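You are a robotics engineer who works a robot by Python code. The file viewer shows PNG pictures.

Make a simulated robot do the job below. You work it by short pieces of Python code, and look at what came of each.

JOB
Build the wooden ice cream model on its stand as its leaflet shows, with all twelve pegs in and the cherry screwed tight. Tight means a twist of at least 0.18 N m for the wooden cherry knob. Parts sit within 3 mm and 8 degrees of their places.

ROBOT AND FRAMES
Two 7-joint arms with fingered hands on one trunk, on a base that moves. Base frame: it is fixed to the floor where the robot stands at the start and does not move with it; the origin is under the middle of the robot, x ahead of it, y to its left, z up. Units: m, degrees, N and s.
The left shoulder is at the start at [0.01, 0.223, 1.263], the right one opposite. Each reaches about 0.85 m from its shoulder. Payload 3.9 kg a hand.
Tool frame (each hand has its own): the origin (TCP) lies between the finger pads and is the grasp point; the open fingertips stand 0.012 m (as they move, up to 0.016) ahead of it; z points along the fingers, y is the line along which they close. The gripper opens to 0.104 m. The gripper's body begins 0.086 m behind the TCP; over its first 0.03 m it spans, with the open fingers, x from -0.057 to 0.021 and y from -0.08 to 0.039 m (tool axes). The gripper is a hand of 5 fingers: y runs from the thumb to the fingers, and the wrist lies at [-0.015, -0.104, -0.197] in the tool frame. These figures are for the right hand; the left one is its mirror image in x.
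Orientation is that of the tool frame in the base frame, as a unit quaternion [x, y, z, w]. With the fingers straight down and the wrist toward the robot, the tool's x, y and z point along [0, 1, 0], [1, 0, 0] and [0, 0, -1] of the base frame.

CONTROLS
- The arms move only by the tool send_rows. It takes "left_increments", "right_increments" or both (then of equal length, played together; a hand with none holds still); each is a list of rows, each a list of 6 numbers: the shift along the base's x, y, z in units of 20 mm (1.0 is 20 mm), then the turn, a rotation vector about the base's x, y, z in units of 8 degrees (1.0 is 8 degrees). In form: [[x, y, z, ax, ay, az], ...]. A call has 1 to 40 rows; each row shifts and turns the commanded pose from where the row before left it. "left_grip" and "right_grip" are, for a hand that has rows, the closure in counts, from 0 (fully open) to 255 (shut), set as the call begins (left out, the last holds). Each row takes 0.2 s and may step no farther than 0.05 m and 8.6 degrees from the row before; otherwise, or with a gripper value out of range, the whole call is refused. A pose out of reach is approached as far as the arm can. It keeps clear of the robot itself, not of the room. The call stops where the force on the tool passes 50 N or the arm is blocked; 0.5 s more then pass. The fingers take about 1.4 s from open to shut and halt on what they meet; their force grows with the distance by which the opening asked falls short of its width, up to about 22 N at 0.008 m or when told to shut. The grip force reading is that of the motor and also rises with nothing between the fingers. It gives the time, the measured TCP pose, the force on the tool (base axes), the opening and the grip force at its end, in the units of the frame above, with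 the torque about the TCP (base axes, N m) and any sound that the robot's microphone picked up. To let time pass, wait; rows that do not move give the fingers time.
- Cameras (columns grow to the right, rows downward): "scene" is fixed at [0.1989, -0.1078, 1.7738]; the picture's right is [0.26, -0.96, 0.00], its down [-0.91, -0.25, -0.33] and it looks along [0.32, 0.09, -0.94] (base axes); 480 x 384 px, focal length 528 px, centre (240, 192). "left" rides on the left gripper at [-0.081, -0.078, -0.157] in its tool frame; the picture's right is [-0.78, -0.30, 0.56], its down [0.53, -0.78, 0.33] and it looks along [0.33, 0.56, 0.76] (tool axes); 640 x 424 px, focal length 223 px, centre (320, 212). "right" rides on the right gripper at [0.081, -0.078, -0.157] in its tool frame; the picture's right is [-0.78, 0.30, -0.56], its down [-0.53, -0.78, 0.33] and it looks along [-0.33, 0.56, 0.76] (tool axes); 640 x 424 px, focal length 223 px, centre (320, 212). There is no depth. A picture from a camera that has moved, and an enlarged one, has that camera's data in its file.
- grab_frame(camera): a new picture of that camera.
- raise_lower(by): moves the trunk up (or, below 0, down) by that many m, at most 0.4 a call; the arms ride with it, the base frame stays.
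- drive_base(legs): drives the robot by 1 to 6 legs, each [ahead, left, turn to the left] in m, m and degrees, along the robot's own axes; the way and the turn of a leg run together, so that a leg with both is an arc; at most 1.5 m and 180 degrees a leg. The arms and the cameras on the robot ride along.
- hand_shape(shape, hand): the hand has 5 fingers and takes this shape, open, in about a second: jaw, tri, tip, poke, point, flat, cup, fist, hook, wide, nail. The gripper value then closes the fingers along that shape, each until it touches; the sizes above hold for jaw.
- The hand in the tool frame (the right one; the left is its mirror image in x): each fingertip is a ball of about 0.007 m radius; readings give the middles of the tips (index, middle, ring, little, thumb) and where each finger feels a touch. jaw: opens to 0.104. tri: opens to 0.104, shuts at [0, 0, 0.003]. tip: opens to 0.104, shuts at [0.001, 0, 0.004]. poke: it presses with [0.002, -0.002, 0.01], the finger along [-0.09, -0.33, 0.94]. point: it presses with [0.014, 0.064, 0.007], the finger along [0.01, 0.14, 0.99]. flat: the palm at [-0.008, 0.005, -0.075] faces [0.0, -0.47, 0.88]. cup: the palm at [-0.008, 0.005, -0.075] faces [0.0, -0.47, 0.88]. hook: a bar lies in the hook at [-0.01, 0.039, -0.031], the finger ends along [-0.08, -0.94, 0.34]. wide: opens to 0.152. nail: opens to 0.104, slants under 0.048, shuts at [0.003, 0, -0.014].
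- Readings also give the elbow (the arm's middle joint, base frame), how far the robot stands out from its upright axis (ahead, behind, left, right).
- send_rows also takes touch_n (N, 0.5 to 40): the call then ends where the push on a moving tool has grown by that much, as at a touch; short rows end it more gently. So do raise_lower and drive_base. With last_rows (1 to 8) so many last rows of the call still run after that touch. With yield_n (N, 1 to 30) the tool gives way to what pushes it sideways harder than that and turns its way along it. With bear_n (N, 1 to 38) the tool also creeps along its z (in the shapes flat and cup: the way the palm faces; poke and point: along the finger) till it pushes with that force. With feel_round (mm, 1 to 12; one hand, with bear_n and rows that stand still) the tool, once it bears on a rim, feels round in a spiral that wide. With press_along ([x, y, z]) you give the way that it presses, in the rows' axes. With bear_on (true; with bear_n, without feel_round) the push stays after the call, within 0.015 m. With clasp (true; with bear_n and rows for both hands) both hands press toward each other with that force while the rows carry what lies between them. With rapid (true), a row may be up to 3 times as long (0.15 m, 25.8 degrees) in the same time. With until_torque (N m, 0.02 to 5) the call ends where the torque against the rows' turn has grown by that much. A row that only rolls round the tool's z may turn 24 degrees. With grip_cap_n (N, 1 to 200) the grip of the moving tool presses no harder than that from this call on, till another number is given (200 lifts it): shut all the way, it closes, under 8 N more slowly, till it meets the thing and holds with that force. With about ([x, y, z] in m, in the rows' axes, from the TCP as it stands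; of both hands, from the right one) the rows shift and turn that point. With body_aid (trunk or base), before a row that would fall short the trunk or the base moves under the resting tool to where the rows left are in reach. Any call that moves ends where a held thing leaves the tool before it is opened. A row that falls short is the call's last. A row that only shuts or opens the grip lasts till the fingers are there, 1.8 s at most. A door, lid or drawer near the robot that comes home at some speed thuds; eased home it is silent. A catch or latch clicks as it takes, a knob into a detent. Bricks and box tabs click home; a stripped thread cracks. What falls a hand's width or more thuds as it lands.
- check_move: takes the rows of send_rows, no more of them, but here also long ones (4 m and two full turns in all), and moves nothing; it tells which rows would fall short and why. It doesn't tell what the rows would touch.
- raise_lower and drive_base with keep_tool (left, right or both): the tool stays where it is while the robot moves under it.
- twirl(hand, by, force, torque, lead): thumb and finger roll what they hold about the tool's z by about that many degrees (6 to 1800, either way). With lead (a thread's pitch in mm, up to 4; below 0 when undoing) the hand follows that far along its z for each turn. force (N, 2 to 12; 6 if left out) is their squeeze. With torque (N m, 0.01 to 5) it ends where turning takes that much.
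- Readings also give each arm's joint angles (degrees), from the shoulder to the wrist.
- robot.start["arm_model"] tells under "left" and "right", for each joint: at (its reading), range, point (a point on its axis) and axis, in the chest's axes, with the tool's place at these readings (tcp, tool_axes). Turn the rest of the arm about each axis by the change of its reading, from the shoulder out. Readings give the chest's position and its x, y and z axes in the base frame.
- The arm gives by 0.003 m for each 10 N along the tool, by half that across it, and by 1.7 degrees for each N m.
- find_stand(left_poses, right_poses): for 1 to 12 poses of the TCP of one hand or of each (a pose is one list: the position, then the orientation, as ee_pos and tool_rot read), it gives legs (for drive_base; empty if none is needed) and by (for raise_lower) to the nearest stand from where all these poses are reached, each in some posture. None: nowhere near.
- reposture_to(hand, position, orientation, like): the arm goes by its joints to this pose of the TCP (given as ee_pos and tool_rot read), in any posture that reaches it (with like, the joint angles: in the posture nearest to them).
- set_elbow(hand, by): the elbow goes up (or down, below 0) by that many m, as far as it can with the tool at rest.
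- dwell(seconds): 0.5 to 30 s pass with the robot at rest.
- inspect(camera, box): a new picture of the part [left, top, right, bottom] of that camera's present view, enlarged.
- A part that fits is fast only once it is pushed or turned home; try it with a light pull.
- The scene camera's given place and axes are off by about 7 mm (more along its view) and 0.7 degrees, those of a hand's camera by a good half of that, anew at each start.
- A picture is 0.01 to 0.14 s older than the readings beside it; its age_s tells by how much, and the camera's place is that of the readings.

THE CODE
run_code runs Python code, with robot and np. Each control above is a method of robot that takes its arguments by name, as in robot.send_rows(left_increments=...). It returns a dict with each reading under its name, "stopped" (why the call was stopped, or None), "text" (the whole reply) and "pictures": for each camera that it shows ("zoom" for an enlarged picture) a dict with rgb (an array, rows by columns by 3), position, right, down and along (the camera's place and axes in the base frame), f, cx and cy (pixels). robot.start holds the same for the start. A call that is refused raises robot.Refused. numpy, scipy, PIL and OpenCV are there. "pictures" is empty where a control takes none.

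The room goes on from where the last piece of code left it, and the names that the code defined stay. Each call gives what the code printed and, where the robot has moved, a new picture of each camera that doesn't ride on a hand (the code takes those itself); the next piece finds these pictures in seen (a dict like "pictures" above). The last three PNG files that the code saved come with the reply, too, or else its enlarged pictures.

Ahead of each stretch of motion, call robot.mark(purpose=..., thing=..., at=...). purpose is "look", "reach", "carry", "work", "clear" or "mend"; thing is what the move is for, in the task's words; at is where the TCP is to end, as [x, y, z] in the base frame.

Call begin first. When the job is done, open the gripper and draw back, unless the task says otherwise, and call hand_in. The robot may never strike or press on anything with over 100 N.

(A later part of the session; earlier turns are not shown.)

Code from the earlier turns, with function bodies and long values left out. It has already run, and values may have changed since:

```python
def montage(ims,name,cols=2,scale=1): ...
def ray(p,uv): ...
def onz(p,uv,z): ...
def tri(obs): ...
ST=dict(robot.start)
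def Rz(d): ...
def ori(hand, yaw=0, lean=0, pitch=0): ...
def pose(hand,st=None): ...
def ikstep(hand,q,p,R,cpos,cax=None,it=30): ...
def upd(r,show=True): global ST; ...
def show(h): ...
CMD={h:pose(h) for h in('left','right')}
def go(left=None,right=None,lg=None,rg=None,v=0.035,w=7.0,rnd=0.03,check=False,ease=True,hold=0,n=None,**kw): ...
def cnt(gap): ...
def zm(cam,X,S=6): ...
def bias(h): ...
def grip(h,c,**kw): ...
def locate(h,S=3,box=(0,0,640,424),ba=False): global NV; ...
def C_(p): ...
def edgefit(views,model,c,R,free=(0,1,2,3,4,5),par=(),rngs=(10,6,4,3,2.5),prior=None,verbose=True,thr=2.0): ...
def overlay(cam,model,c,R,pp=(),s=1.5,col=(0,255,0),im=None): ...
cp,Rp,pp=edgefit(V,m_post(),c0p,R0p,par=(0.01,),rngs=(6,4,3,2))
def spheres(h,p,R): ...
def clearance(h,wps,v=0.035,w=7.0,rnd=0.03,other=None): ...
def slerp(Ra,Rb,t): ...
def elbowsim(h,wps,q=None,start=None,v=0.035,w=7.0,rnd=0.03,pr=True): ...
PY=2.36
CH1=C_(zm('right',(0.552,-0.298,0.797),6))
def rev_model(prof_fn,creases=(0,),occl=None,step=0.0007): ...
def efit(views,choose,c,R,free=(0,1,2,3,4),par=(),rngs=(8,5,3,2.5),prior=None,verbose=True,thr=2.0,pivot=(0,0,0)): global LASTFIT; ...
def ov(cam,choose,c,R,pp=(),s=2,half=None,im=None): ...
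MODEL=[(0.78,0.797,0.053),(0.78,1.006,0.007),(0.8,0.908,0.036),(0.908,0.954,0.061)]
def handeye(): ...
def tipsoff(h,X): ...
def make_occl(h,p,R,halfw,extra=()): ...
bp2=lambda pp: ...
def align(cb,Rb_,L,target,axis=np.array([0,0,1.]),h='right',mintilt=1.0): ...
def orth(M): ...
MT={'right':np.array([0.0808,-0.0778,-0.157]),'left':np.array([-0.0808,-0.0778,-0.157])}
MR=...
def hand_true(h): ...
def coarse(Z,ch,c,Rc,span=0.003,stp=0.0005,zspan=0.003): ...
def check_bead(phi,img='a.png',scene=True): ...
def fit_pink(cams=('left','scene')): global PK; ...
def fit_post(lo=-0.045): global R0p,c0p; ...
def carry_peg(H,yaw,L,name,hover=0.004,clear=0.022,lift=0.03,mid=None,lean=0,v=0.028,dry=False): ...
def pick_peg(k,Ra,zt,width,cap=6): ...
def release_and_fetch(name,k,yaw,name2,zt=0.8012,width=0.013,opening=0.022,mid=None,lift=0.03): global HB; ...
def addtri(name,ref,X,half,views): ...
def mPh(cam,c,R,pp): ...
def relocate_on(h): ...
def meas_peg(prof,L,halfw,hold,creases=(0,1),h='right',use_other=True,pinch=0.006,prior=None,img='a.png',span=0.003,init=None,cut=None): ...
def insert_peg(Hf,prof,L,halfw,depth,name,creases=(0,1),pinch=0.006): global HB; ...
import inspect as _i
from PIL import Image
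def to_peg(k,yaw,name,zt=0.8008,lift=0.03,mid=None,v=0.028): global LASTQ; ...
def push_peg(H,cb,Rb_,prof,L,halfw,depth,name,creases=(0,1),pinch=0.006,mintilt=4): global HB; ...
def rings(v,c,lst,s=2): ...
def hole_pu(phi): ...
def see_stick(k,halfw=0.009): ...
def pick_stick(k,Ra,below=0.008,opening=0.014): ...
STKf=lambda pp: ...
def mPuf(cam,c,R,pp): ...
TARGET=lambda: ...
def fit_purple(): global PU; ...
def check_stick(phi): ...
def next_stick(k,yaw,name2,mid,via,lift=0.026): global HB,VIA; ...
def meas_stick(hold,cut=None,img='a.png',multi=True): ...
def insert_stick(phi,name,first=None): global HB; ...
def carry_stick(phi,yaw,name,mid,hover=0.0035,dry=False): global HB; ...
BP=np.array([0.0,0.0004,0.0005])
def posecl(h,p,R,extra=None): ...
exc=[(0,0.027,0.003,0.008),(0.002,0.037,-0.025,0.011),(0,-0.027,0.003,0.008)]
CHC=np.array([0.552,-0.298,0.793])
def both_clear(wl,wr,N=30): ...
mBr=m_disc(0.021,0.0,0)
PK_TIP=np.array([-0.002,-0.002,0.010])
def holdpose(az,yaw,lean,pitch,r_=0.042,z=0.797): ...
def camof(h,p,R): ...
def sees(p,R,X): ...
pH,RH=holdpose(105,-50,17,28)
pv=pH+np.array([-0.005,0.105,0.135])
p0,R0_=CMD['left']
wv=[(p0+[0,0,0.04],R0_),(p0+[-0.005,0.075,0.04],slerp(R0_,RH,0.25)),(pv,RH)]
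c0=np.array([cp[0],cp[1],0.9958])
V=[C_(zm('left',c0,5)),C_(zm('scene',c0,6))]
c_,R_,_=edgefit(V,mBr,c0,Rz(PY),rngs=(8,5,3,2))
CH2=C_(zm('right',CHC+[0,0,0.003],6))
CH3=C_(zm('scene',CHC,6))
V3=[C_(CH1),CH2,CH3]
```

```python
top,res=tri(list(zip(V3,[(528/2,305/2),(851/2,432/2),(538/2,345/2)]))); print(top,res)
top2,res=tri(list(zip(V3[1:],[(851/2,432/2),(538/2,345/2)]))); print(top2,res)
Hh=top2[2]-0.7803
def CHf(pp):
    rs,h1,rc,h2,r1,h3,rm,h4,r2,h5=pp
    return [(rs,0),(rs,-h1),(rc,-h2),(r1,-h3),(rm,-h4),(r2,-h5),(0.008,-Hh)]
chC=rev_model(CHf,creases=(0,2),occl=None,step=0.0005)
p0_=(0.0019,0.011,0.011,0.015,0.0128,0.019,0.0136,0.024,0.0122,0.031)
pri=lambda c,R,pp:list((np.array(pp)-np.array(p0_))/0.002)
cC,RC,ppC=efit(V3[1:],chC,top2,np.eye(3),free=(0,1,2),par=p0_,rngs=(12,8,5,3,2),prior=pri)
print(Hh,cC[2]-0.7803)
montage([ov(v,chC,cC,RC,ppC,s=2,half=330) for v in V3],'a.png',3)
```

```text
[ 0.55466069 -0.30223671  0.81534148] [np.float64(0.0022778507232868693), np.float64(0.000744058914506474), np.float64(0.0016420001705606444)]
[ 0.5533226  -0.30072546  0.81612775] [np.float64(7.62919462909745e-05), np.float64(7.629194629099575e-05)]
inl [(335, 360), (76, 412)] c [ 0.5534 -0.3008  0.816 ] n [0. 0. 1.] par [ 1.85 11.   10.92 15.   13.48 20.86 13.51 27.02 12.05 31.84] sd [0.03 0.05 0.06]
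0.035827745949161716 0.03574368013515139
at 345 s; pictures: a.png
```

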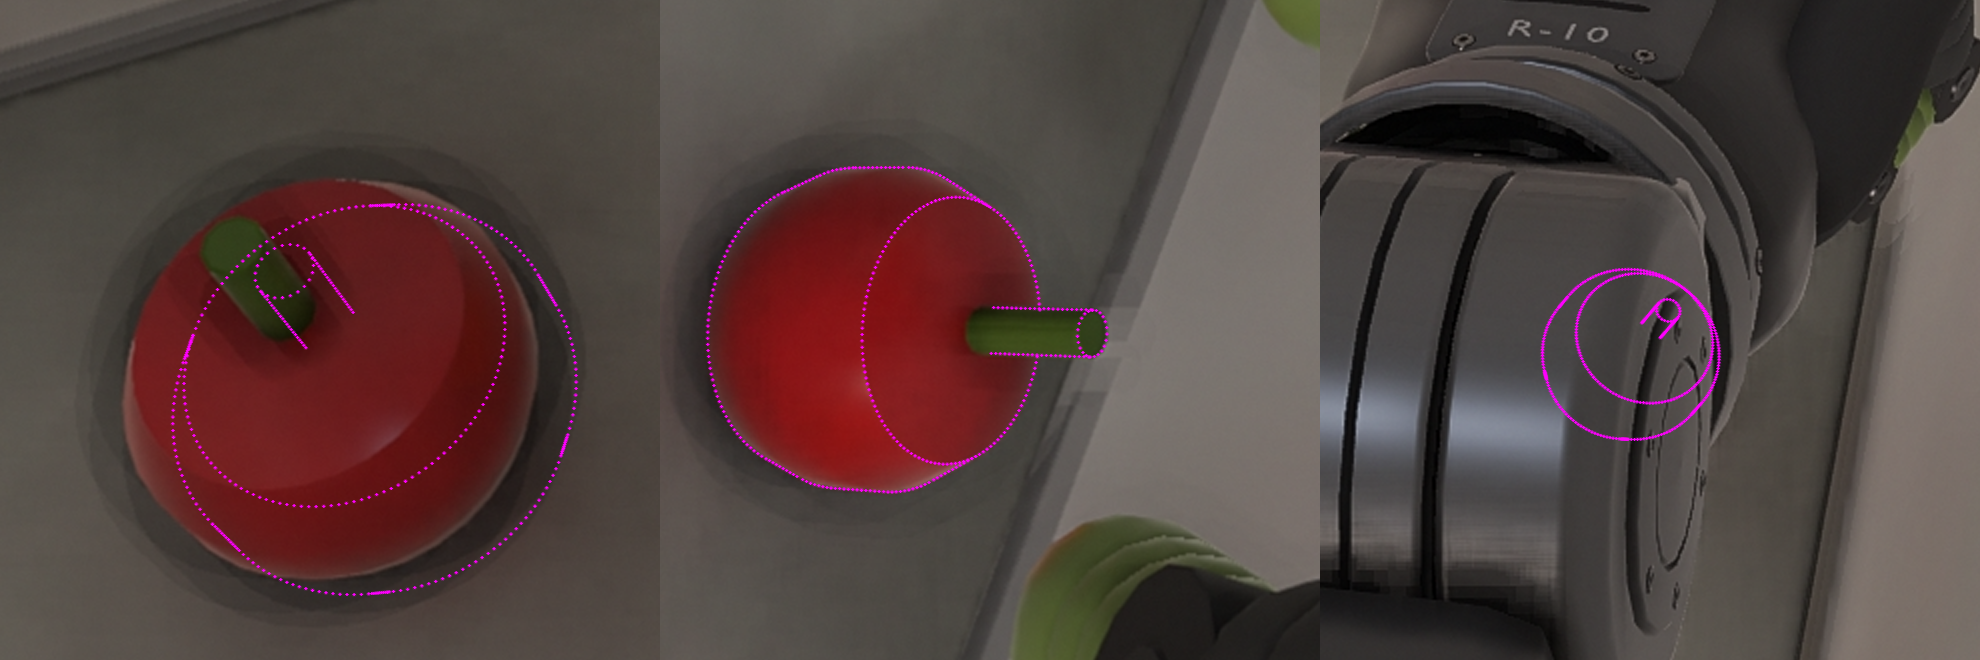

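```python
print('table edge',onz(CH2,(1000/2,5/2),0.7803),onz(CH2,(690/2,845/2),0.7803))
CHP=CHf(ppC); CHP[1]=(ppC[0],-0.0123)
X=np.r_[cC[:2],0.7927]; Rc_=ori('right',0,-25); b=bias('right'); tg=X-Rc_@np.array([0,-0.0004,0.0035])-b
print(posecl('right',tg+b,Rc_,exc)); 
w=[(tg+[0,0.002,0.026],Rc_),(tg,Rc_)]; elbowsim('right',w)
robot.mark(purpose='reach',thing='cherry',at=tg.tolist())
r=go(right=w,v=0.008,rnd=0.004,hold=1,touch_n=2.5)
locate('right'); d=tipsoff('right',X); print(ST['right_fingertips'])
Image.fromarray(zm('right',X,4)['rgb']).resize((1280,848),Image.LANCZOS).save('b.png')
```

```text
table edge [ 0.62536597 -0.33733615  0.7803    ] [ 0.53071186 -0.33811085  0.7803    ]
{'model': (0.066, 0), 'wall': (0.009, 9), 'table': (0.005, 13), 'leaf': (0.026, 13)}
elbow y [-0.209 -0.202 -0.196 -0.194] 
end q [ 41.  31. -45.  57.  22. -41.   2.] elbow [ 0.157 -0.194  1.054] max err 0.0001
t 348.1 stopped: None
   right joints allow a turn about the tool's z of: [80.0, -50.0] | stops so far: 1
right [ 0.5534 -0.3003  0.7957] yaw 0.06 z [-0.001 -0.424 -0.906] F [1.5, -0.3, 0.7] T [0.0, -0.01, -0.03] gap 0.0391 grip 0.1 elbow [0.1538, -0.1944, 1.0556]
   off [ 0.5 -0.2  0.9] [-0.07  0.1   0.06]
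R178 n 13 med px 0.04 [-1.27  0.74  0.53] [0.   0.07 0.03]
tips mid - target: across 0.56 along -0.38 z -0.68 bias [0.1 1.1 0.4]
[[0.0002, 0.0275, 0.0041], [-0.0075, -0.0031, -0.0465], [-0.0253, -0.007, -0.0545], [-0.0357, -0.008, -0.0619], [0.0004, -0.0276, 0.0029]]
at 348 s; pictures: scene, b.png
```

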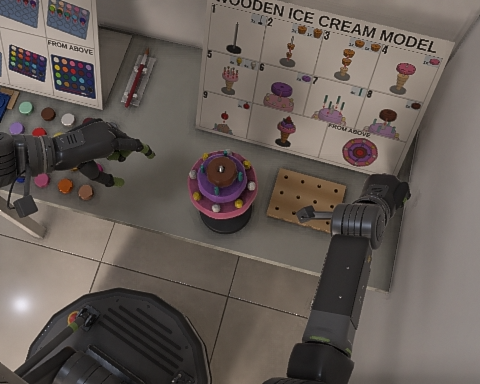

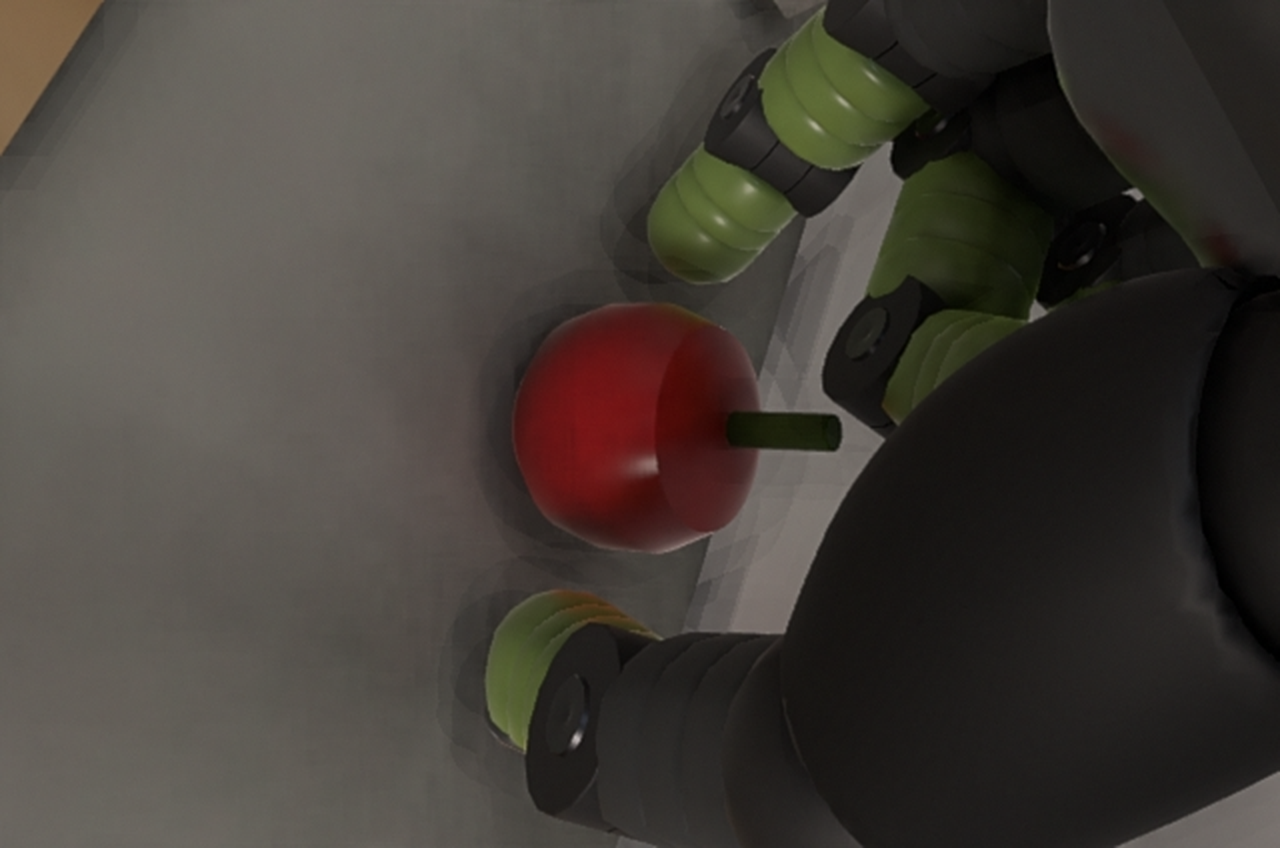

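```python
zz=C_(zm('right',X,4)); p,R=hand_true('right')
for uv in [(868/2,330/2),(823/2,385/2)]:
    dr=R.T@ray(zz,uv); o=R.T@(zz['position']-p)
    print([ (o+dr*(x_-o[0])/dr[0]).round(4) for x_ in (-0.002,-0.006)])
grip('right',cnt(0.0195),grip_cap_n=5)
p0,_=CMD['right']; pd=p0+[-0.003,0.044,0]
Ru=ori('right',-6); print(posecl('right',pd,Ru,exc))
if ST['right_grasp_force']>2:
    robot.mark(purpose='carry',thing='cherry',at=pd.tolist())
    r=go(right=[(p0+[0,0.002,0.007],Rc_),(pd+[0,-0.003,0.007],Rc_),(pd+[0,0,0.0006],Rc_)],v=0.012,rnd=0.003,hold=1)
    locate('right'); p,R=hand_true('right'); Xn=p+R@np.array([0,0,0.0035])
    Z=[C_(zm('right',Xn+[0,0,0.005],6))]
    oc=make_occl('right',p,R,0.0135); chH=rev_model(lambda pp:CHP,creases=(0,2),occl=oc,step=0.0005)
    c0=cC+(pd-p0); c0=coarse(Z,chH,c0,np.eye(3),0.002,0.0005,0.001)
    cb,Rb_,_=efit(Z,chH,c0,np.eye(3),rngs=(8,5,3,2),pivot=(0,0,-0.024),prior=lambda c,R_,pp:list((c+R_@[0,0,-0.024]-Xn)/0.0015))
    print('bottom',cb+Rb_@[0,0,-Hh],'tilt',np.degrees(np.arccos(Rb_[2,2])))
    montage([ov(Z[0],chH,cb,Rb_,(),s=2,half=420)],'a.png',1)
```

```text
[array([-0.002 ,  0.0044, -0.0319]), array([-0.006 ,  0.0082, -0.026 ])]
[array([-0.002 , -0.0005, -0.0268]), array([-0.006 ,  0.0031, -0.0207])]
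t 349.5 stopped: None
   left_mean force: [-0.14, -0.16, -0.26] | right_mean force: [0.03, -0.11, -0.01] | right_touch: [[0.0, 0.012, 0.0027], -, -, -, [-0.0004, -0.0146, 0.002]] | right joints allow a turn about the tool's z of: [80.0, -50.0] | stops so far: 1
right [ 0.554  -0.301   0.7947] yaw 0.06 z [-0.001 -0.424 -0.906] F [0.1, 0.0, -0.7] T [0.0, 0.02, 0.02] gap 0.024 grip 5.0 elbow [0.1516, -0.1939, 1.0546]
[[0.0011, 0.0163, 0.0034], [-0.0076, -0.0038, -0.0521], [-0.0246, -0.0069, -0.0604], [-0.0369, -0.0082, -0.0653], [-0.0004, -0.0195, 0.0017]]
{'model': (0.074, 0), 'wall': (0.017, 2), 'table': (0.004, 13), 'leaf': (0.03, 13)}
t 351.3 stopped: None
   right_touch: [[-0.0002, 0.0121, 0.0025], -, -, -, [0.0004, -0.0137, 0.0028]] | right joints allow a turn about the tool's z of: [90.0, -60.0] | stops so far: 1
right [ 0.5507 -0.2563  0.7963] yaw 0.06 z [-0.001 -0.424 -0.906] F [0.2, -0.4, -0.3] T [-0.01, 0.01, -0.02] gap 0.0225 grip 5.1 elbow [0.149, -0.1883, 1.0455]
   off [ 0.8 -0.2  0.9] [-0.07  0.1   0.06]
R179 n 20 med px 0.07 [-0.85  0.79  0.57] [-0.01  0.03  0.09]
inl [(254, 278)] c [ 0.5488 -0.2575  0.8175] n [-0.012 -0.021  1.   ] par [] sd [0.07 0.11 0.1  0.09 0.06]
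bottom [ 0.5492416  -0.2567765   0.78165058] tilt 1.3820766387643042
at 351 s; pictures: scene, a.png
```

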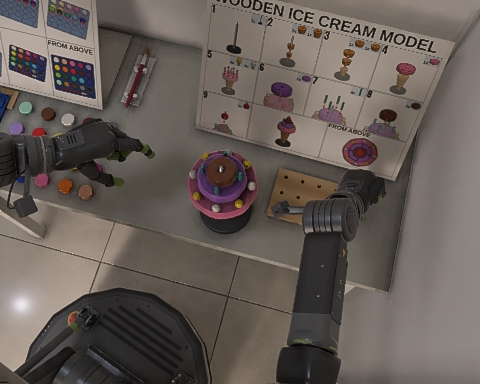

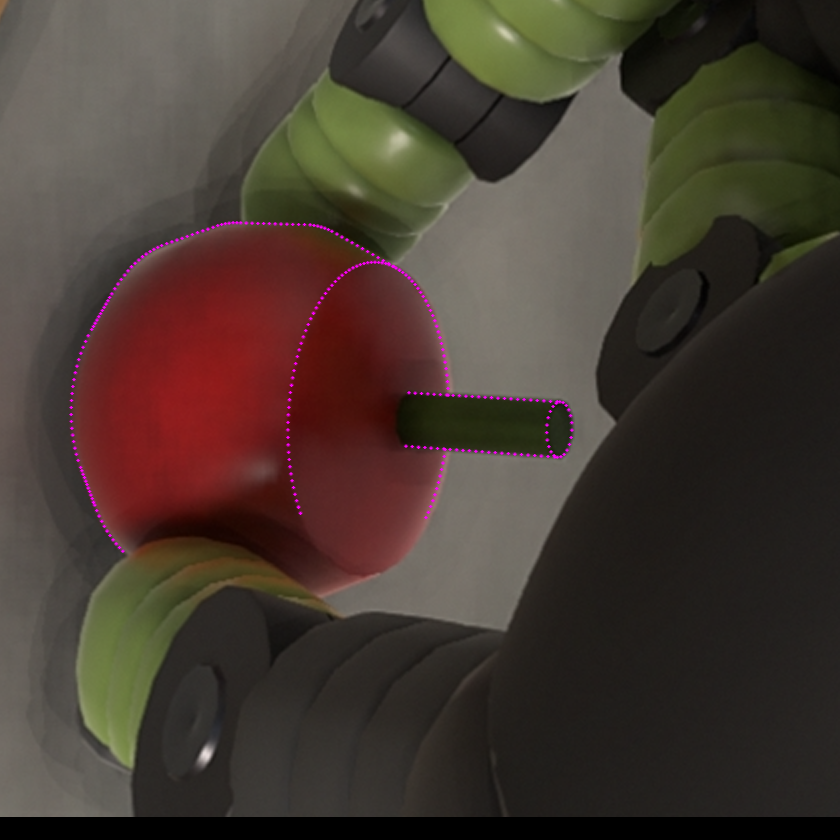

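```python
p0,_=CMD['right']
go(right=[(p0-[0,0,0.0011],Rc_)],n=1,ease=False)
grip('right',cnt(0.037))
X=np.r_[(cb+Rb_@[0,0,-Hh])[:2],0.7930]; Ru=ori('right',-4); b=bias('right')
tg=X-Ru@np.array([0,-0.0006,0.0035])-b
robot.mark(purpose='reach',thing='cherry',at=tg.tolist())
elbowsim('right',[(tg,Ru)])
r=go(right=[(tg,Ru)],w=6,hold=1)
locate('right'); p,R=hand_true('right')
Z=[C_(zm('right',X+[0,0,0.005],6))]
oc=make_occl('right',p,R,0.0185); chH=rev_model(lambda pp:CHP,creases=(0,2),occl=oc,step=0.0005)
c0=np.r_[X[:2],0.7803+Hh]
cC2,_,_=efit(Z,chH,c0,np.eye(3),free=(0,1),rngs=(12,8,5,3,2))
X=np.r_[cC2[:2],0.7930]; d=tipsoff('right',X); print(ST['right_fingertips'])
montage([ov(Z[0],chH,cC2,np.eye(3),(),s=2,half=420)],'a.png',1)
```

```text
t 351.7 stopped: None
   right_touch: [[-0.0009, 0.0125, 0.0034], -, -, -, [0.0007, -0.0136, 0.0032]] | right joints allow a turn about the tool's z of: [90.0, -60.0] | stops so far: 1
right [ 0.5502 -0.2561  0.7958] yaw 0.06 z [-0.001 -0.424 -0.906] F [0.2, -0.4, -0.3] T [0.0, -0.03, 0.0] gap 0.0225 grip 4.7 elbow [0.149, -0.1883, 1.0455]
   off [ 0.3 -0.   1.5] [-0.07  0.1   0.06]
t 353.3 stopped: None
   left_mean force: [-0.15, -0.12, 0.2] | right_mean force: [0.01, 0.09, 0.26] | right joints allow a turn about the tool's z of: [90.0, -60.0] | stops so far: 1
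right [ 0.5501 -0.256   0.7958] yaw 0.06 z [-0.001 -0.424 -0.906] F [0.0, 0.0, -1.1] T [0.02, 0.01, -0.02] gap 0.0374 grip 0.1 elbow [0.149, -0.1883, 1.0455]
[[0.0006, 0.0252, 0.0038], [-0.0079, -0.0036, -0.0476], [-0.0255, -0.0061, -0.0584], [-0.0367, -0.0072, -0.0644], [0.0008, -0.027, 0.0033]]
elbow y [-0.189 -0.193 -0.197 -0.2   -0.2   -0.2  ] 
end q [ 42.  31. -41.  53.  53. -43.  -9.] elbow [ 0.156 -0.2    1.06 ] max err 0.0
t 355.4 stopped: None
   right joints allow a turn about the tool's z of: [100.0, -30.0] | stops so far: 1
right [ 0.5511 -0.2586  0.7968] yaw -3.81 z [ 0.003 -0.    -1.   ] F [-0.2, 0.2, 0.9] T [-0.03, 0.0, -0.01] gap 0.0375 grip 0.1 elbow [0.1565, -0.2006, 1.0595]
   off [ 1.4 -1.1  2.7] [-0.01 -0.16  0.19]
R180 n 14 med px 0.05 [ 0.04  0.78 -0.03] [-0.02 -0.08  0.06]
inl [(298, 349)] c [ 0.5488 -0.2569  0.8161] n [0. 0. 1.] par [] sd [0.01 0.01]
tips mid - target: across -0.42 along 1.47 z -1.49 bias [0.5 0.2 0.9]
[[0.0006, 0.0252, 0.0038], [-0.0076, -0.0043, -0.0471], [-0.0249, -0.0067, -0.0544], [-0.0361, -0.0081, -0.0613], [0.0008, -0.027, 0.0033]]
at 355 s; pictures: scene, a.png
```

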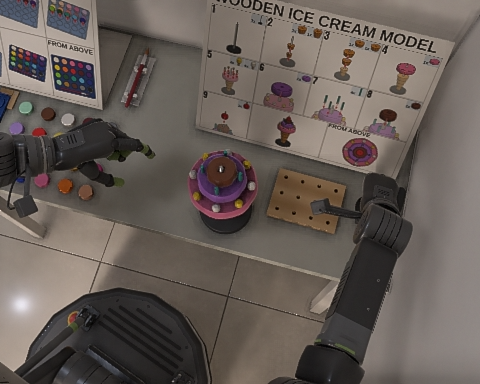

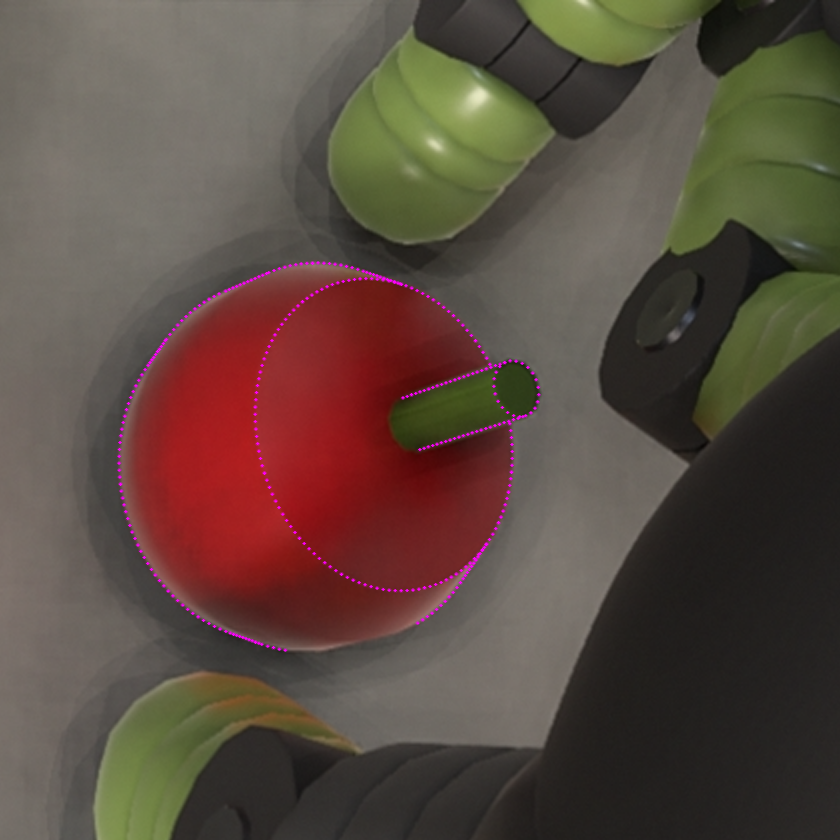

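```python
grip('right',cnt(0.0195),grip_cap_n=5)
assert ST['right_grasp_force']>2
locate('right'); p,R=hand_true('right')
Z=[C_(zm('right',X+[0,0,0.005],6))]
oc=make_occl('right',p,R,0.012); chH=rev_model(lambda pp:CHP,creases=(0,2),occl=oc,step=0.0005)
cC3,RC3,_=efit(Z,chH,cC2,np.eye(3),free=(0,1,3,4),rngs=(12,8,5,3,2),pivot=(0,0,-0.024))
HC=(R.T@(cC3-p),R.T@RC3); print(HC[0]*1e3)
# stud tip
STUD=[(0.0019,0),(0.003,-0.0015),(0.003,-0.009)]
locate('left'); s0=np.r_[cp[:2],1.0056]
Zs=[C_(zm('left',s0,6)),C_(zm('scene',s0,6))]
chS=rev_model(lambda pp:STUD,creases=(0,),occl=None,step=0.0003)
sT,_,_=efit(Zs,chS,s0,np.eye(3),free=(0,1,2),rngs=(6,4,3,2)); print('stud',sT)
montage([ov(v,chS,sT,np.eye(3),(),s=3,half=330) for v in Zs],'b.png',2)
Rb=ori('right',50); tipH=HC[0]+HC[1]@[0,0,-Hh]
ph=np.r_[sT[:2],1.0056+0.0045]-Rb@tipH-BP; p0,Ra=CMD['right']
w=[(p0+[0,0.003,0.04],Ra),(np.r_[0.535,-0.18,0.95],ori('right',12)),(np.r_[0.50,-0.075,1.045],ori('right',38)),(ph+[0,0,0.018],Rb),(ph,Rb)]
m=clearance('right',w+[(ph-[0,0,0.014],Rb)],rnd=0.012); elbowsim('right',w,rnd=0.012); assert m>0.004
robot.mark(purpose='carry',thing='cherry',at=(ph-[0,0,0.006]).tolist())
r=go(right=w,v=0.028,rnd=0.012,hold=1)
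def meas_cherry(hold,img='a.png',cut=None,halfw=0.012,init=None):
    locate('right'); locate('left'); p,R=hand_true('right'); c=p+R@hold[0]; Rc=R@hold[1]
    if init is not None: c,Rc=init
    Z=[C_(zm('right',c-[0,0,0.02],6)),C_(zm('left',c-[0,0,0.024],6))]
    oc=make_occl('right',p,R,halfw)
    def occl(cam,P):
        D=cam['position']-P; o=oc(cam,P)
        return o if cut is None else o|(P[:,2]<cut)
    ch=rev_model(lambda pp:CHP,creases=(0,2),occl=occl,step=0.0005)
    c=coarse(Z,ch,c,Rc,0.002,0.0005,0.002)
    cb,Rb_,_=efit(Z,ch,c,Rc,rngs=(8,5,3,2),pivot=(0,0,-0.024))
    new=(R.T@(cb-p),R.T@Rb_); bot=cb+Rb_@[0,0,-Hh]
    print('bottom - stud tip',((bot-sT)*1e3).round(2),'tilt',np.degrees(np.arccos(Rb_[2,2])).round(1),'centre in hand',(R.T@(cb+Rb_@[0,0,-0.024]-p)*1e3).round(2),'bias',((p-CMD['right'][0])*1e3).round(1))
    montage([ov(v,ch,cb,Rb_,(),s=2,half=420) for v in Z],img,2)
    return cb,Rb_,new
cb,Rb_,HC=meas_cherry(HC)
```

```text
t 356.7 stopped: None
   left_mean force: [-0.01, -0.11, -0.08] | right_mean force: [-0.04, -0.23, 0.01] | right_touch: [[0.0003, 0.0122, 0.0036], -, -, -, [0.0015, -0.0138, 0.0022]] | right joints allow a turn about the tool's z of: [100.0, -30.0] | stops so far: 1
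right [ 0.5511 -0.2586  0.7967] yaw -3.81 z [ 0.001 -0.001 -1.   ] F [-0.7, 0.7, 0.5] T [0.01, 0.01, 0.02] gap 0.0236 grip 4.4 elbow [0.1565, -0.2006, 1.0595]
[[-0.0003, 0.016, 0.0039], [-0.0077, -0.0037, -0.0519], [-0.0251, -0.0067, -0.06], [-0.0359, -0.0078, -0.0659], [0.0005, -0.021, 0.0034]]
R181 n 14 med px 0.04 [ 0.09  0.77 -0.06] [-0.03 -0.08  0.05]
inl [(232, 266)] c [ 0.5484 -0.2572  0.8161] n [-0.028 -0.002  1.   ] par [] sd [0.02 0.01 0.07 0.08]
[ -0.04695604  -1.7297261  -21.22723415]
L182 n 44 med px 0.04 [0.75 0.2  0.27] [-0.04  0.03  0.07]
inl [(76, 136), (128, 151)] c [4.7930e-01 3.0000e-04 1.0055e+00] n [0. 0. 1.] par [] sd [0.02 0.02 0.02]
stud [4.79311652e-01 3.24031652e-04 1.00548482e+00]
right {'model': (0.022, 12, 26), 'wall': (0.012, 2, 0), 'table': (0.026, 12, 0), 'leaf': (0.033, 11, 0), 'other': (0.103, 11, 26)}
elbow y [-0.202 -0.21  -0.219 -0.227 -0.232 -0.237 -0.241 -0.243 -0.243 -0.243
 -0.24  -0.234 -0.225 -0.221 -0.22 ] 
end q [ 52.  34. -45. 103.  73. -80. -17.] elbow [ 0.178 -0.22   1.102] max err 0.0001
t 360.8 stopped: None
   right_touch: [[0.0003, 0.0121, 0.0036], -, -, -, [0.0004, -0.0143, 0.0024]] | right joints allow a turn about the tool's z of: [170.0, -160.0] | stops so far: 1
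right [4.816e-01 4.000e-04 1.026e+00] yaw 50.12 z [ 0.     0.006 -1.   ] F [-0.2, 0.4, 0.4] T [0.01, 0.01, 0.0] gap 0.0216 grip 5.2 elbow [0.1778, -0.2191, 1.1047]
   off [ 1.6 -0.1  1.8] [ 0.36 -0.01  0.12]
R183 n 20 med px 0.03 [-1.64 -0.08 -0.63] [-0.01 -0.01  0.12]
L184 n 42 med px 0.04 [0.64 0.19 0.24] [-0.04  0.04  0.07]
inl [(228, 269), (222, 281)] c [ 4.7830e-01 -5.0000e-04  1.0471e+00] n [-0.035 -0.039  0.999] par [] sd [0.01 0.01 0.01 0.06 0.05]
bottom - stud tip [0.19 0.51 5.79] tilt 3.0 centre in hand [ 0.34 -1.36  2.03] bias [0.3 0.7 0.9]
at 361 s; pictures: scene, b.png, a.png
```

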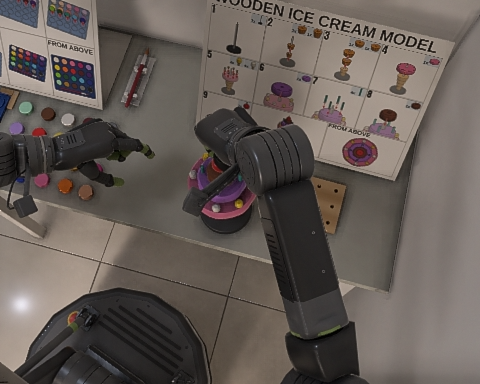

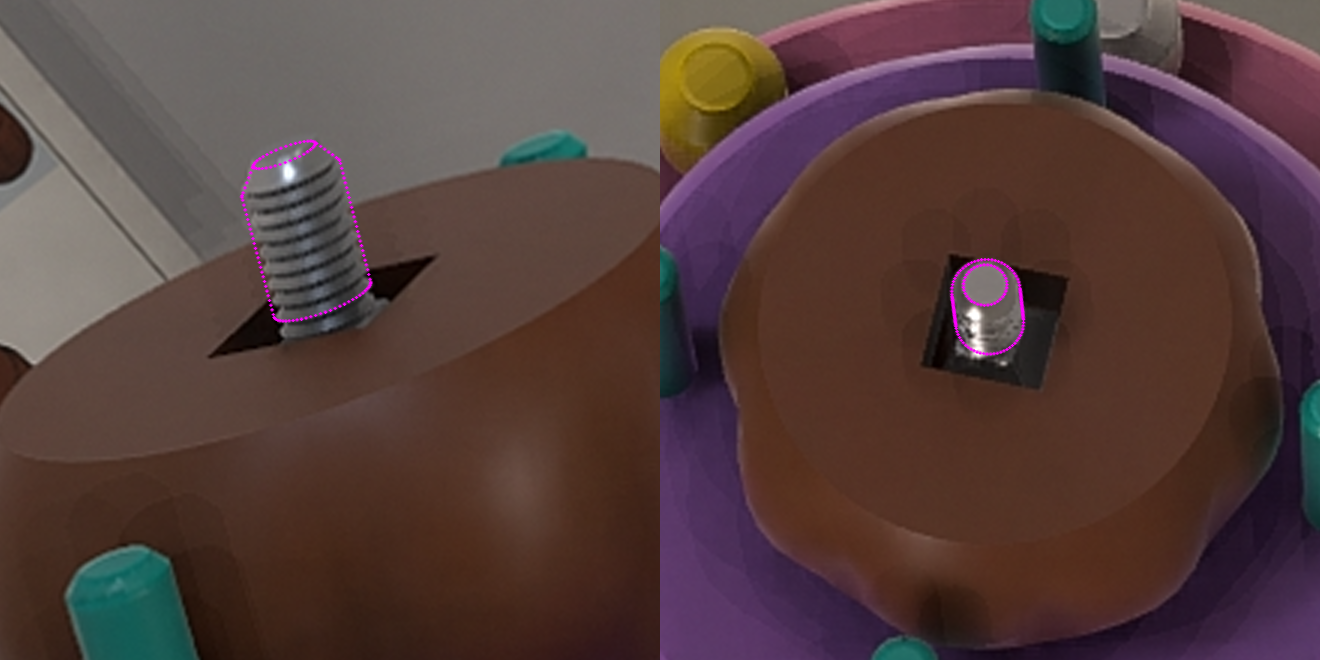

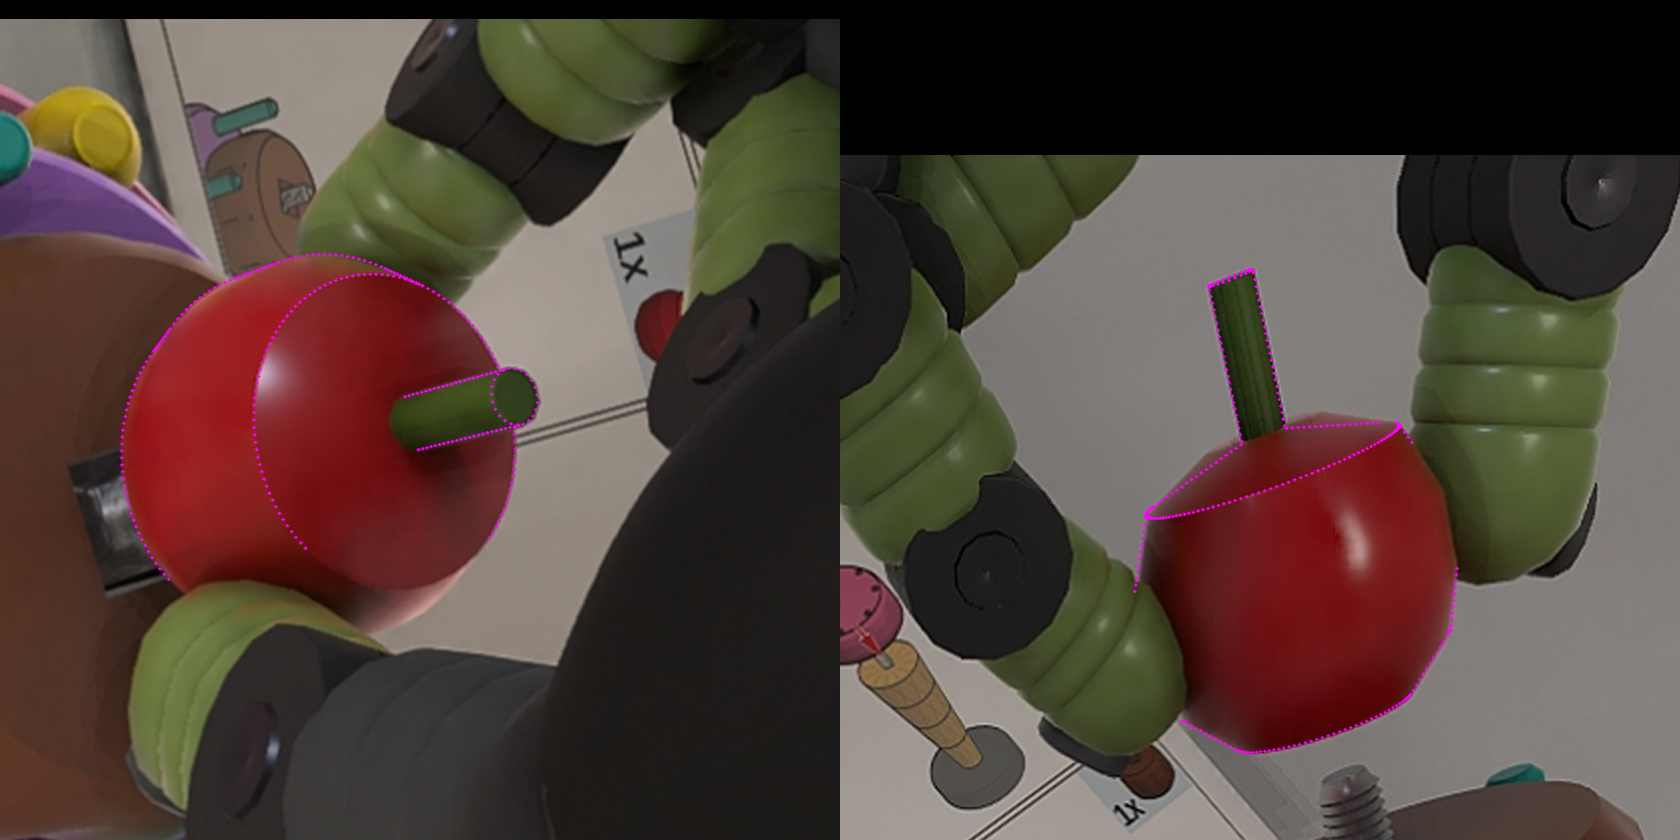

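```python
p1,Rr=align(cb,Rb_,Hh,sT+[0,0,0.002],mintilt=1.0)
go(right=[(p1,Rr)],n=2,ease=False,hold=1)
cb,Rb_,HC=meas_cherry(HC,img='b.png')
p1,Rr=align(cb,Rb_,Hh,sT+[0,0,0.0008],mintilt=2.0)
e=cb+Rb_@[0,0,-Hh]-sT
assert np.linalg.norm(e[:2])<0.002
robot.mark(purpose='work',thing='cherry onto the stud',at=(p1-[0,0,0.003]).tolist())
r=go(right=[(p1,Rr),(p1-[0,0,0.0055],Rr)],v=0.001,rnd=0.0001,ease=False,touch_n=1.6,hold=1)
cb,Rb_,HC=meas_cherry(HC)
```

```text
t 361.8 stopped: None
   right_touch: [[0.0006, 0.0122, 0.0031], -, -, -, [-0.0004, -0.0136, 0.0032]] | right joints allow a turn about the tool's z of: [170.0, -160.0] | stops so far: 1
right [ 4.8120e-01 -3.0000e-04  1.0227e+00] yaw 49.97 z [-0.034 -0.041 -0.999] F [0.0, -0.8, -0.6] T [-0.01, 0.05, -0.04] gap 0.0218 grip 5.2 elbow [0.185, -0.2179, 1.1111]
   off [ 1.  -0.8  2.3] [-0.13 -0.04 -0.02]
R185 n 17 med px 0.04 [-2.15 -0.46 -0.17] [0.06 0.02 0.12]
L186 n 40 med px 0.05 [ 0.59  0.35 -0.07] [-0.11 -0.09 -0.05]
inl [(224, 269), (224, 286)] c [4.8010e-01 1.0000e-04 1.0437e+00] n [0.007 0.008 1.   ] par [] sd [0.01 0.01 0.01 0.05 0.05]
bottom - stud tip [ 0.52 -0.53  2.44] tilt 0.6 centre in hand [ 0.27 -1.21  2.2 ] bias [0.8 0.2 1.5]
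t 364.3 stopped: stopped in row 9 (right hand): the force on the tool changed by as much as was asked; the commanded pose now lies on the row's line, as far along as the tool got
   right_touch: [[0.0, 0.012, 0.0032], -, -, -, [-0.0002, -0.014, 0.0024]] | right joints allow a turn about the tool's z of: [170.0, -160.0] | stops so far: 1 | stopped in row 9 (right hand): the force on the tool changed by as much as was asked; the commanded pose now lies on the row's line, as far along as the tool got
right [4.8080e-01 5.0000e-04 1.0142e+00] yaw 50.12 z [-0.033 -0.037 -0.999] F [0.7, -1.5, -0.4] T [0.02, -0.01, 0.0] gap 0.0218 grip 5.4 elbow [0.1818, -0.2128, 1.1066]
   off [ 1.1 -0.5  1. ] [ 0.08 -0.12  0.12]
R187 n 16 med px 0.03 [-0.92  0.43  0.6 ] [-0.08 -0.05  0.12]
L188 n 38 med px 0.04 [ 0.74  0.25 -0.13] [-0.11 -0.11 -0.05]
inl [(222, 270), (216, 289)] c [4.7940e-01 5.0000e-04 1.0359e+00] n [-0.001  0.001  1.   ] par [] sd [0.01 0.01 0.01 0.05 0.05]
bottom - stud tip [ 0.09  0.09 -5.37] tilt 0.1 centre in hand [ 0.21 -1.19  2.07] bias [-0.4  0.8 -0.2]
at 364 s; pictures: scene, b.png, a.png
```

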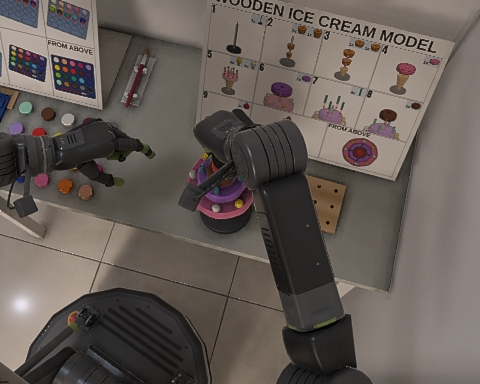

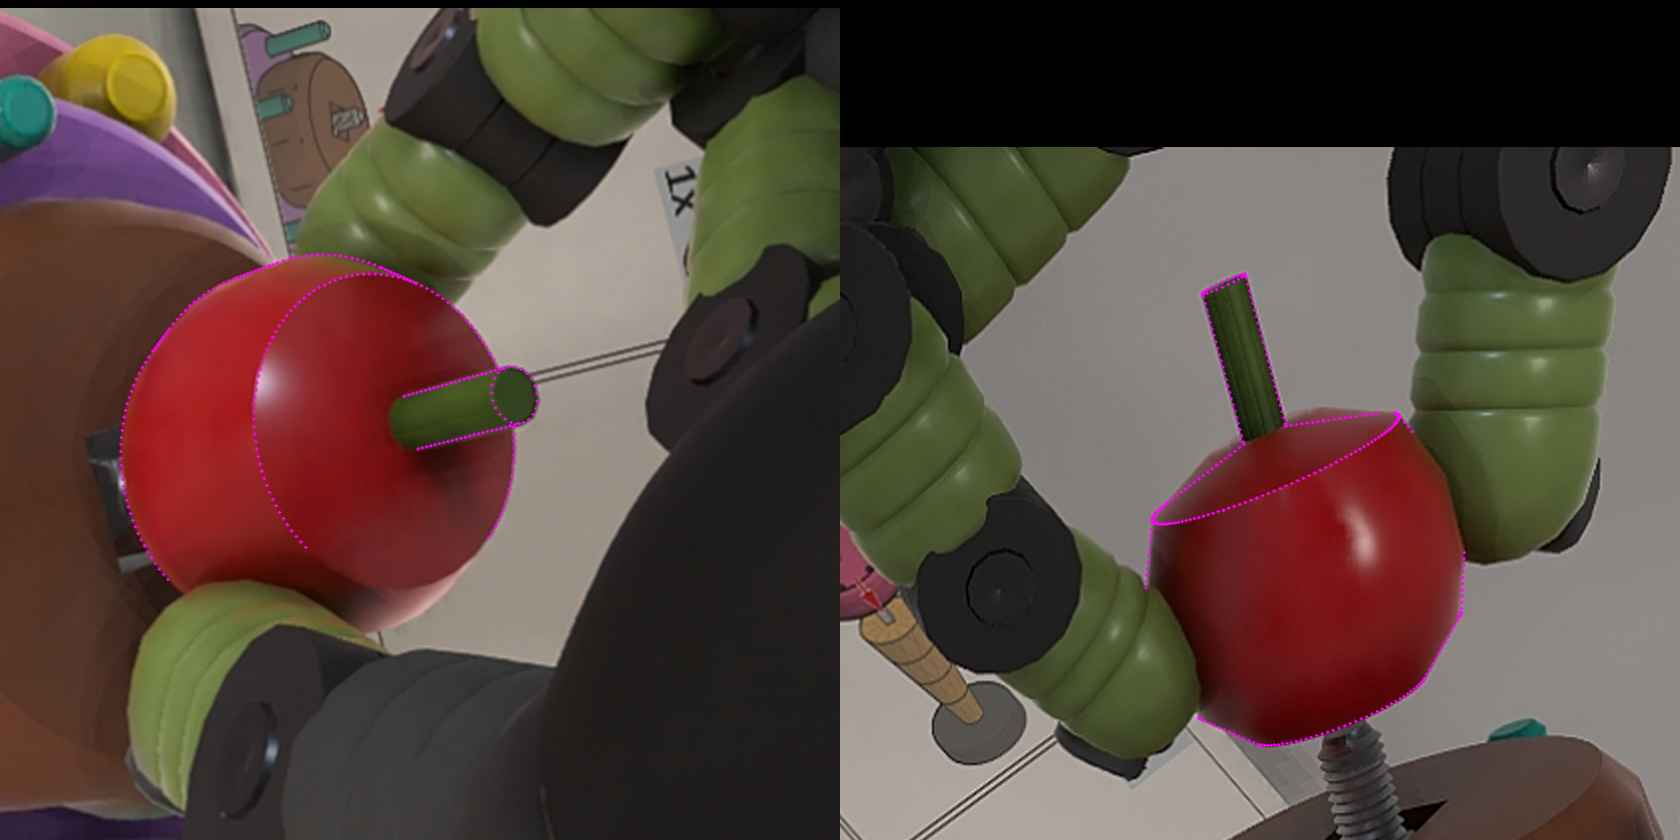

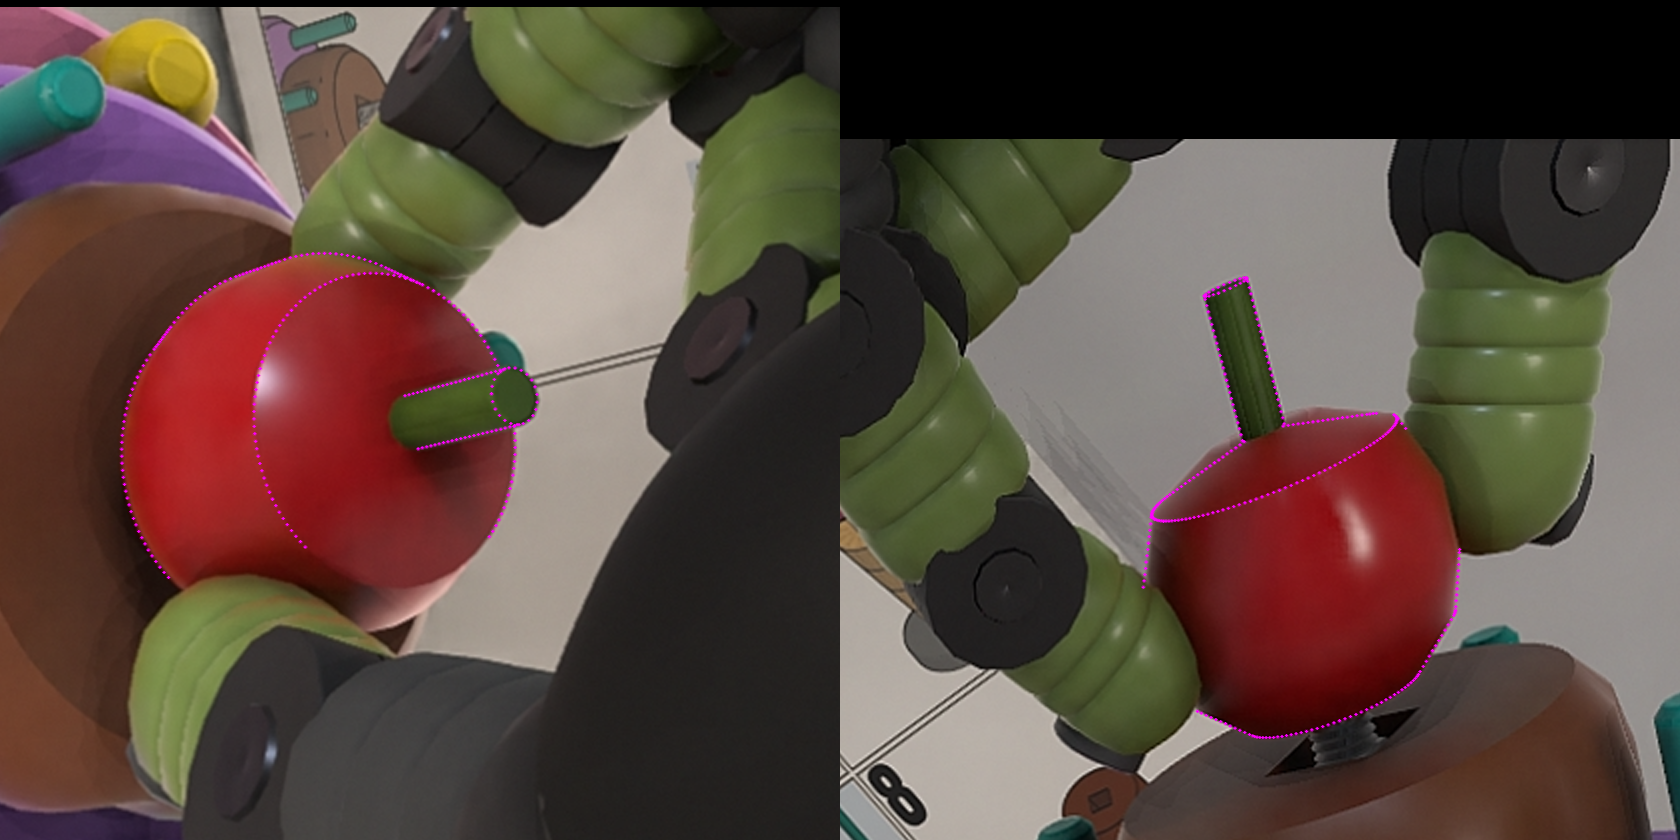

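```python
def rows(h,rr,**kw):
    r=upd(robot.send_rows(**{h+'_increments':[list(map(float,x)) for x in rr]},**kw)); CMD[h]=pose(h); show(h); return r
r=rows('right',[[0]*6]*4,bear_n=2)
print(r['text'])
cb,Rb_,HC=meas_cherry(HC)
```

```text
t 365.2 stopped: None
   left_mean force: [-0.06, 0.03, 0.15] | right_mean force: [0.05, -0.95, 1.38] | right_touch: [[0.0002, 0.0114, 0.0033], -, -, -, [0.0002, -0.0143, 0.0022]] | right joints allow a turn about the tool's z of: [170.0, -160.0] | stops so far: 1
right [4.8070e-01 5.0000e-04 1.0138e+00] yaw 49.97 z [-0.031 -0.04  -0.999] F [-0.5, -1.1, 2.5] T [0.03, -0.01, 0.0] gap 0.0221 grip 5.1 elbow [0.1818, -0.2128, 1.1066]
t: 365.2
left_ee_pos: [0.4638, 0.153, 0.9419]
left_tool_rot: [0.891, 0.362, -0.052, 0.27]
left_ft_force: [-0.1, 0.5, 0.4]
left_mean force: [-0.06, 0.03, 0.15]
left_ft_torque: [-0.06, 0.0, 0.0]
left_finger_gap: 0.0607
left_grasp_force: 0.2
left_shape: tip
left_fingertips: [[0.0001, 0.0367, 0.0049], [0.0082, -0.0026, -0.0473], [0.0253, -0.0071, -0.0562], [0.0359, -0.0094, -0.0627], [0.0002, -0.0377, 0.0029]]
left_joint angles: [28.0, 48.6, -62.5, 124.5, 3.7, -35.7, 66.3]
left_elbow: [0.3328, 0.6235, 1.0667]
right_ee_pos: [0.4807, 0.0005, 1.0138]
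right_tool_rot: [0.342, 0.939, -0.024, -0.008]
right_ft_force: [-0.5, -1.1, 2.5]
right_mean force: [0.05, -0.95, 1.38]
right_ft_torque: [0.03, -0.01, 0.0]
right_finger_gap: 0.0221
right_grasp_force: 5.1
right_shape: tip
right_fingertips: [[-0.0002, 0.0166, 0.0034], [-0.008, -0.002, -0.057], [-0.0248, -0.0056, -0.0639], [-0.0367, -0.0064, -0.0695], [0.0005, -0.021, 0.0034]]
right_touch: [[0.0002, 0.0114, 0.0033], -, -, -, [0.0002, -0.0143, 0.0022]]
right_joint angles: [52.9, 33.1, -46.6, 101.4, 71.5, -80.9, -16.5]
right_elbow: [0.1818, -0.2128, 1.1066]
right joints allow a turn about the tool's z of: [170.0, -160.0]
trunk travel left (down, up): [-0.378, 0.013]
robot x, y, heading: [0.0744, 0.2311, -17.8]
stands out: [0.527, 0.312, 0.531, 0.469]
chest position: [0.0444, 0.2374, 1.2637]
chest axes: [[0.9512, -0.3087, -0.002], [0.3087, 0.9512, -0.0001], [0.0019, -0.0006, 1.0]]
stops so far: 1
R189 n 15 med px 0.06 [-0.99  0.24  0.93] [-0.04  0.04  0.16]
L190 n 39 med px 0.04 [ 0.74  0.24 -0.1 ] [-0.12 -0.11 -0.05]
inl [(191, 270), (140, 293)] c [4.7920e-01 6.0000e-04 1.0362e+00] n [-0.021  0.006  1.   ] par [] sd [0.01 0.01 0.01 0.06 0.06]
bottom - stud tip [ 0.69  0.03 -5.14] tilt 1.3 centre in hand [ 0.27 -1.23  1.17] bias [ 0.1  0.7 -0.5]
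at 365 s; pictures: scene, a.png
```

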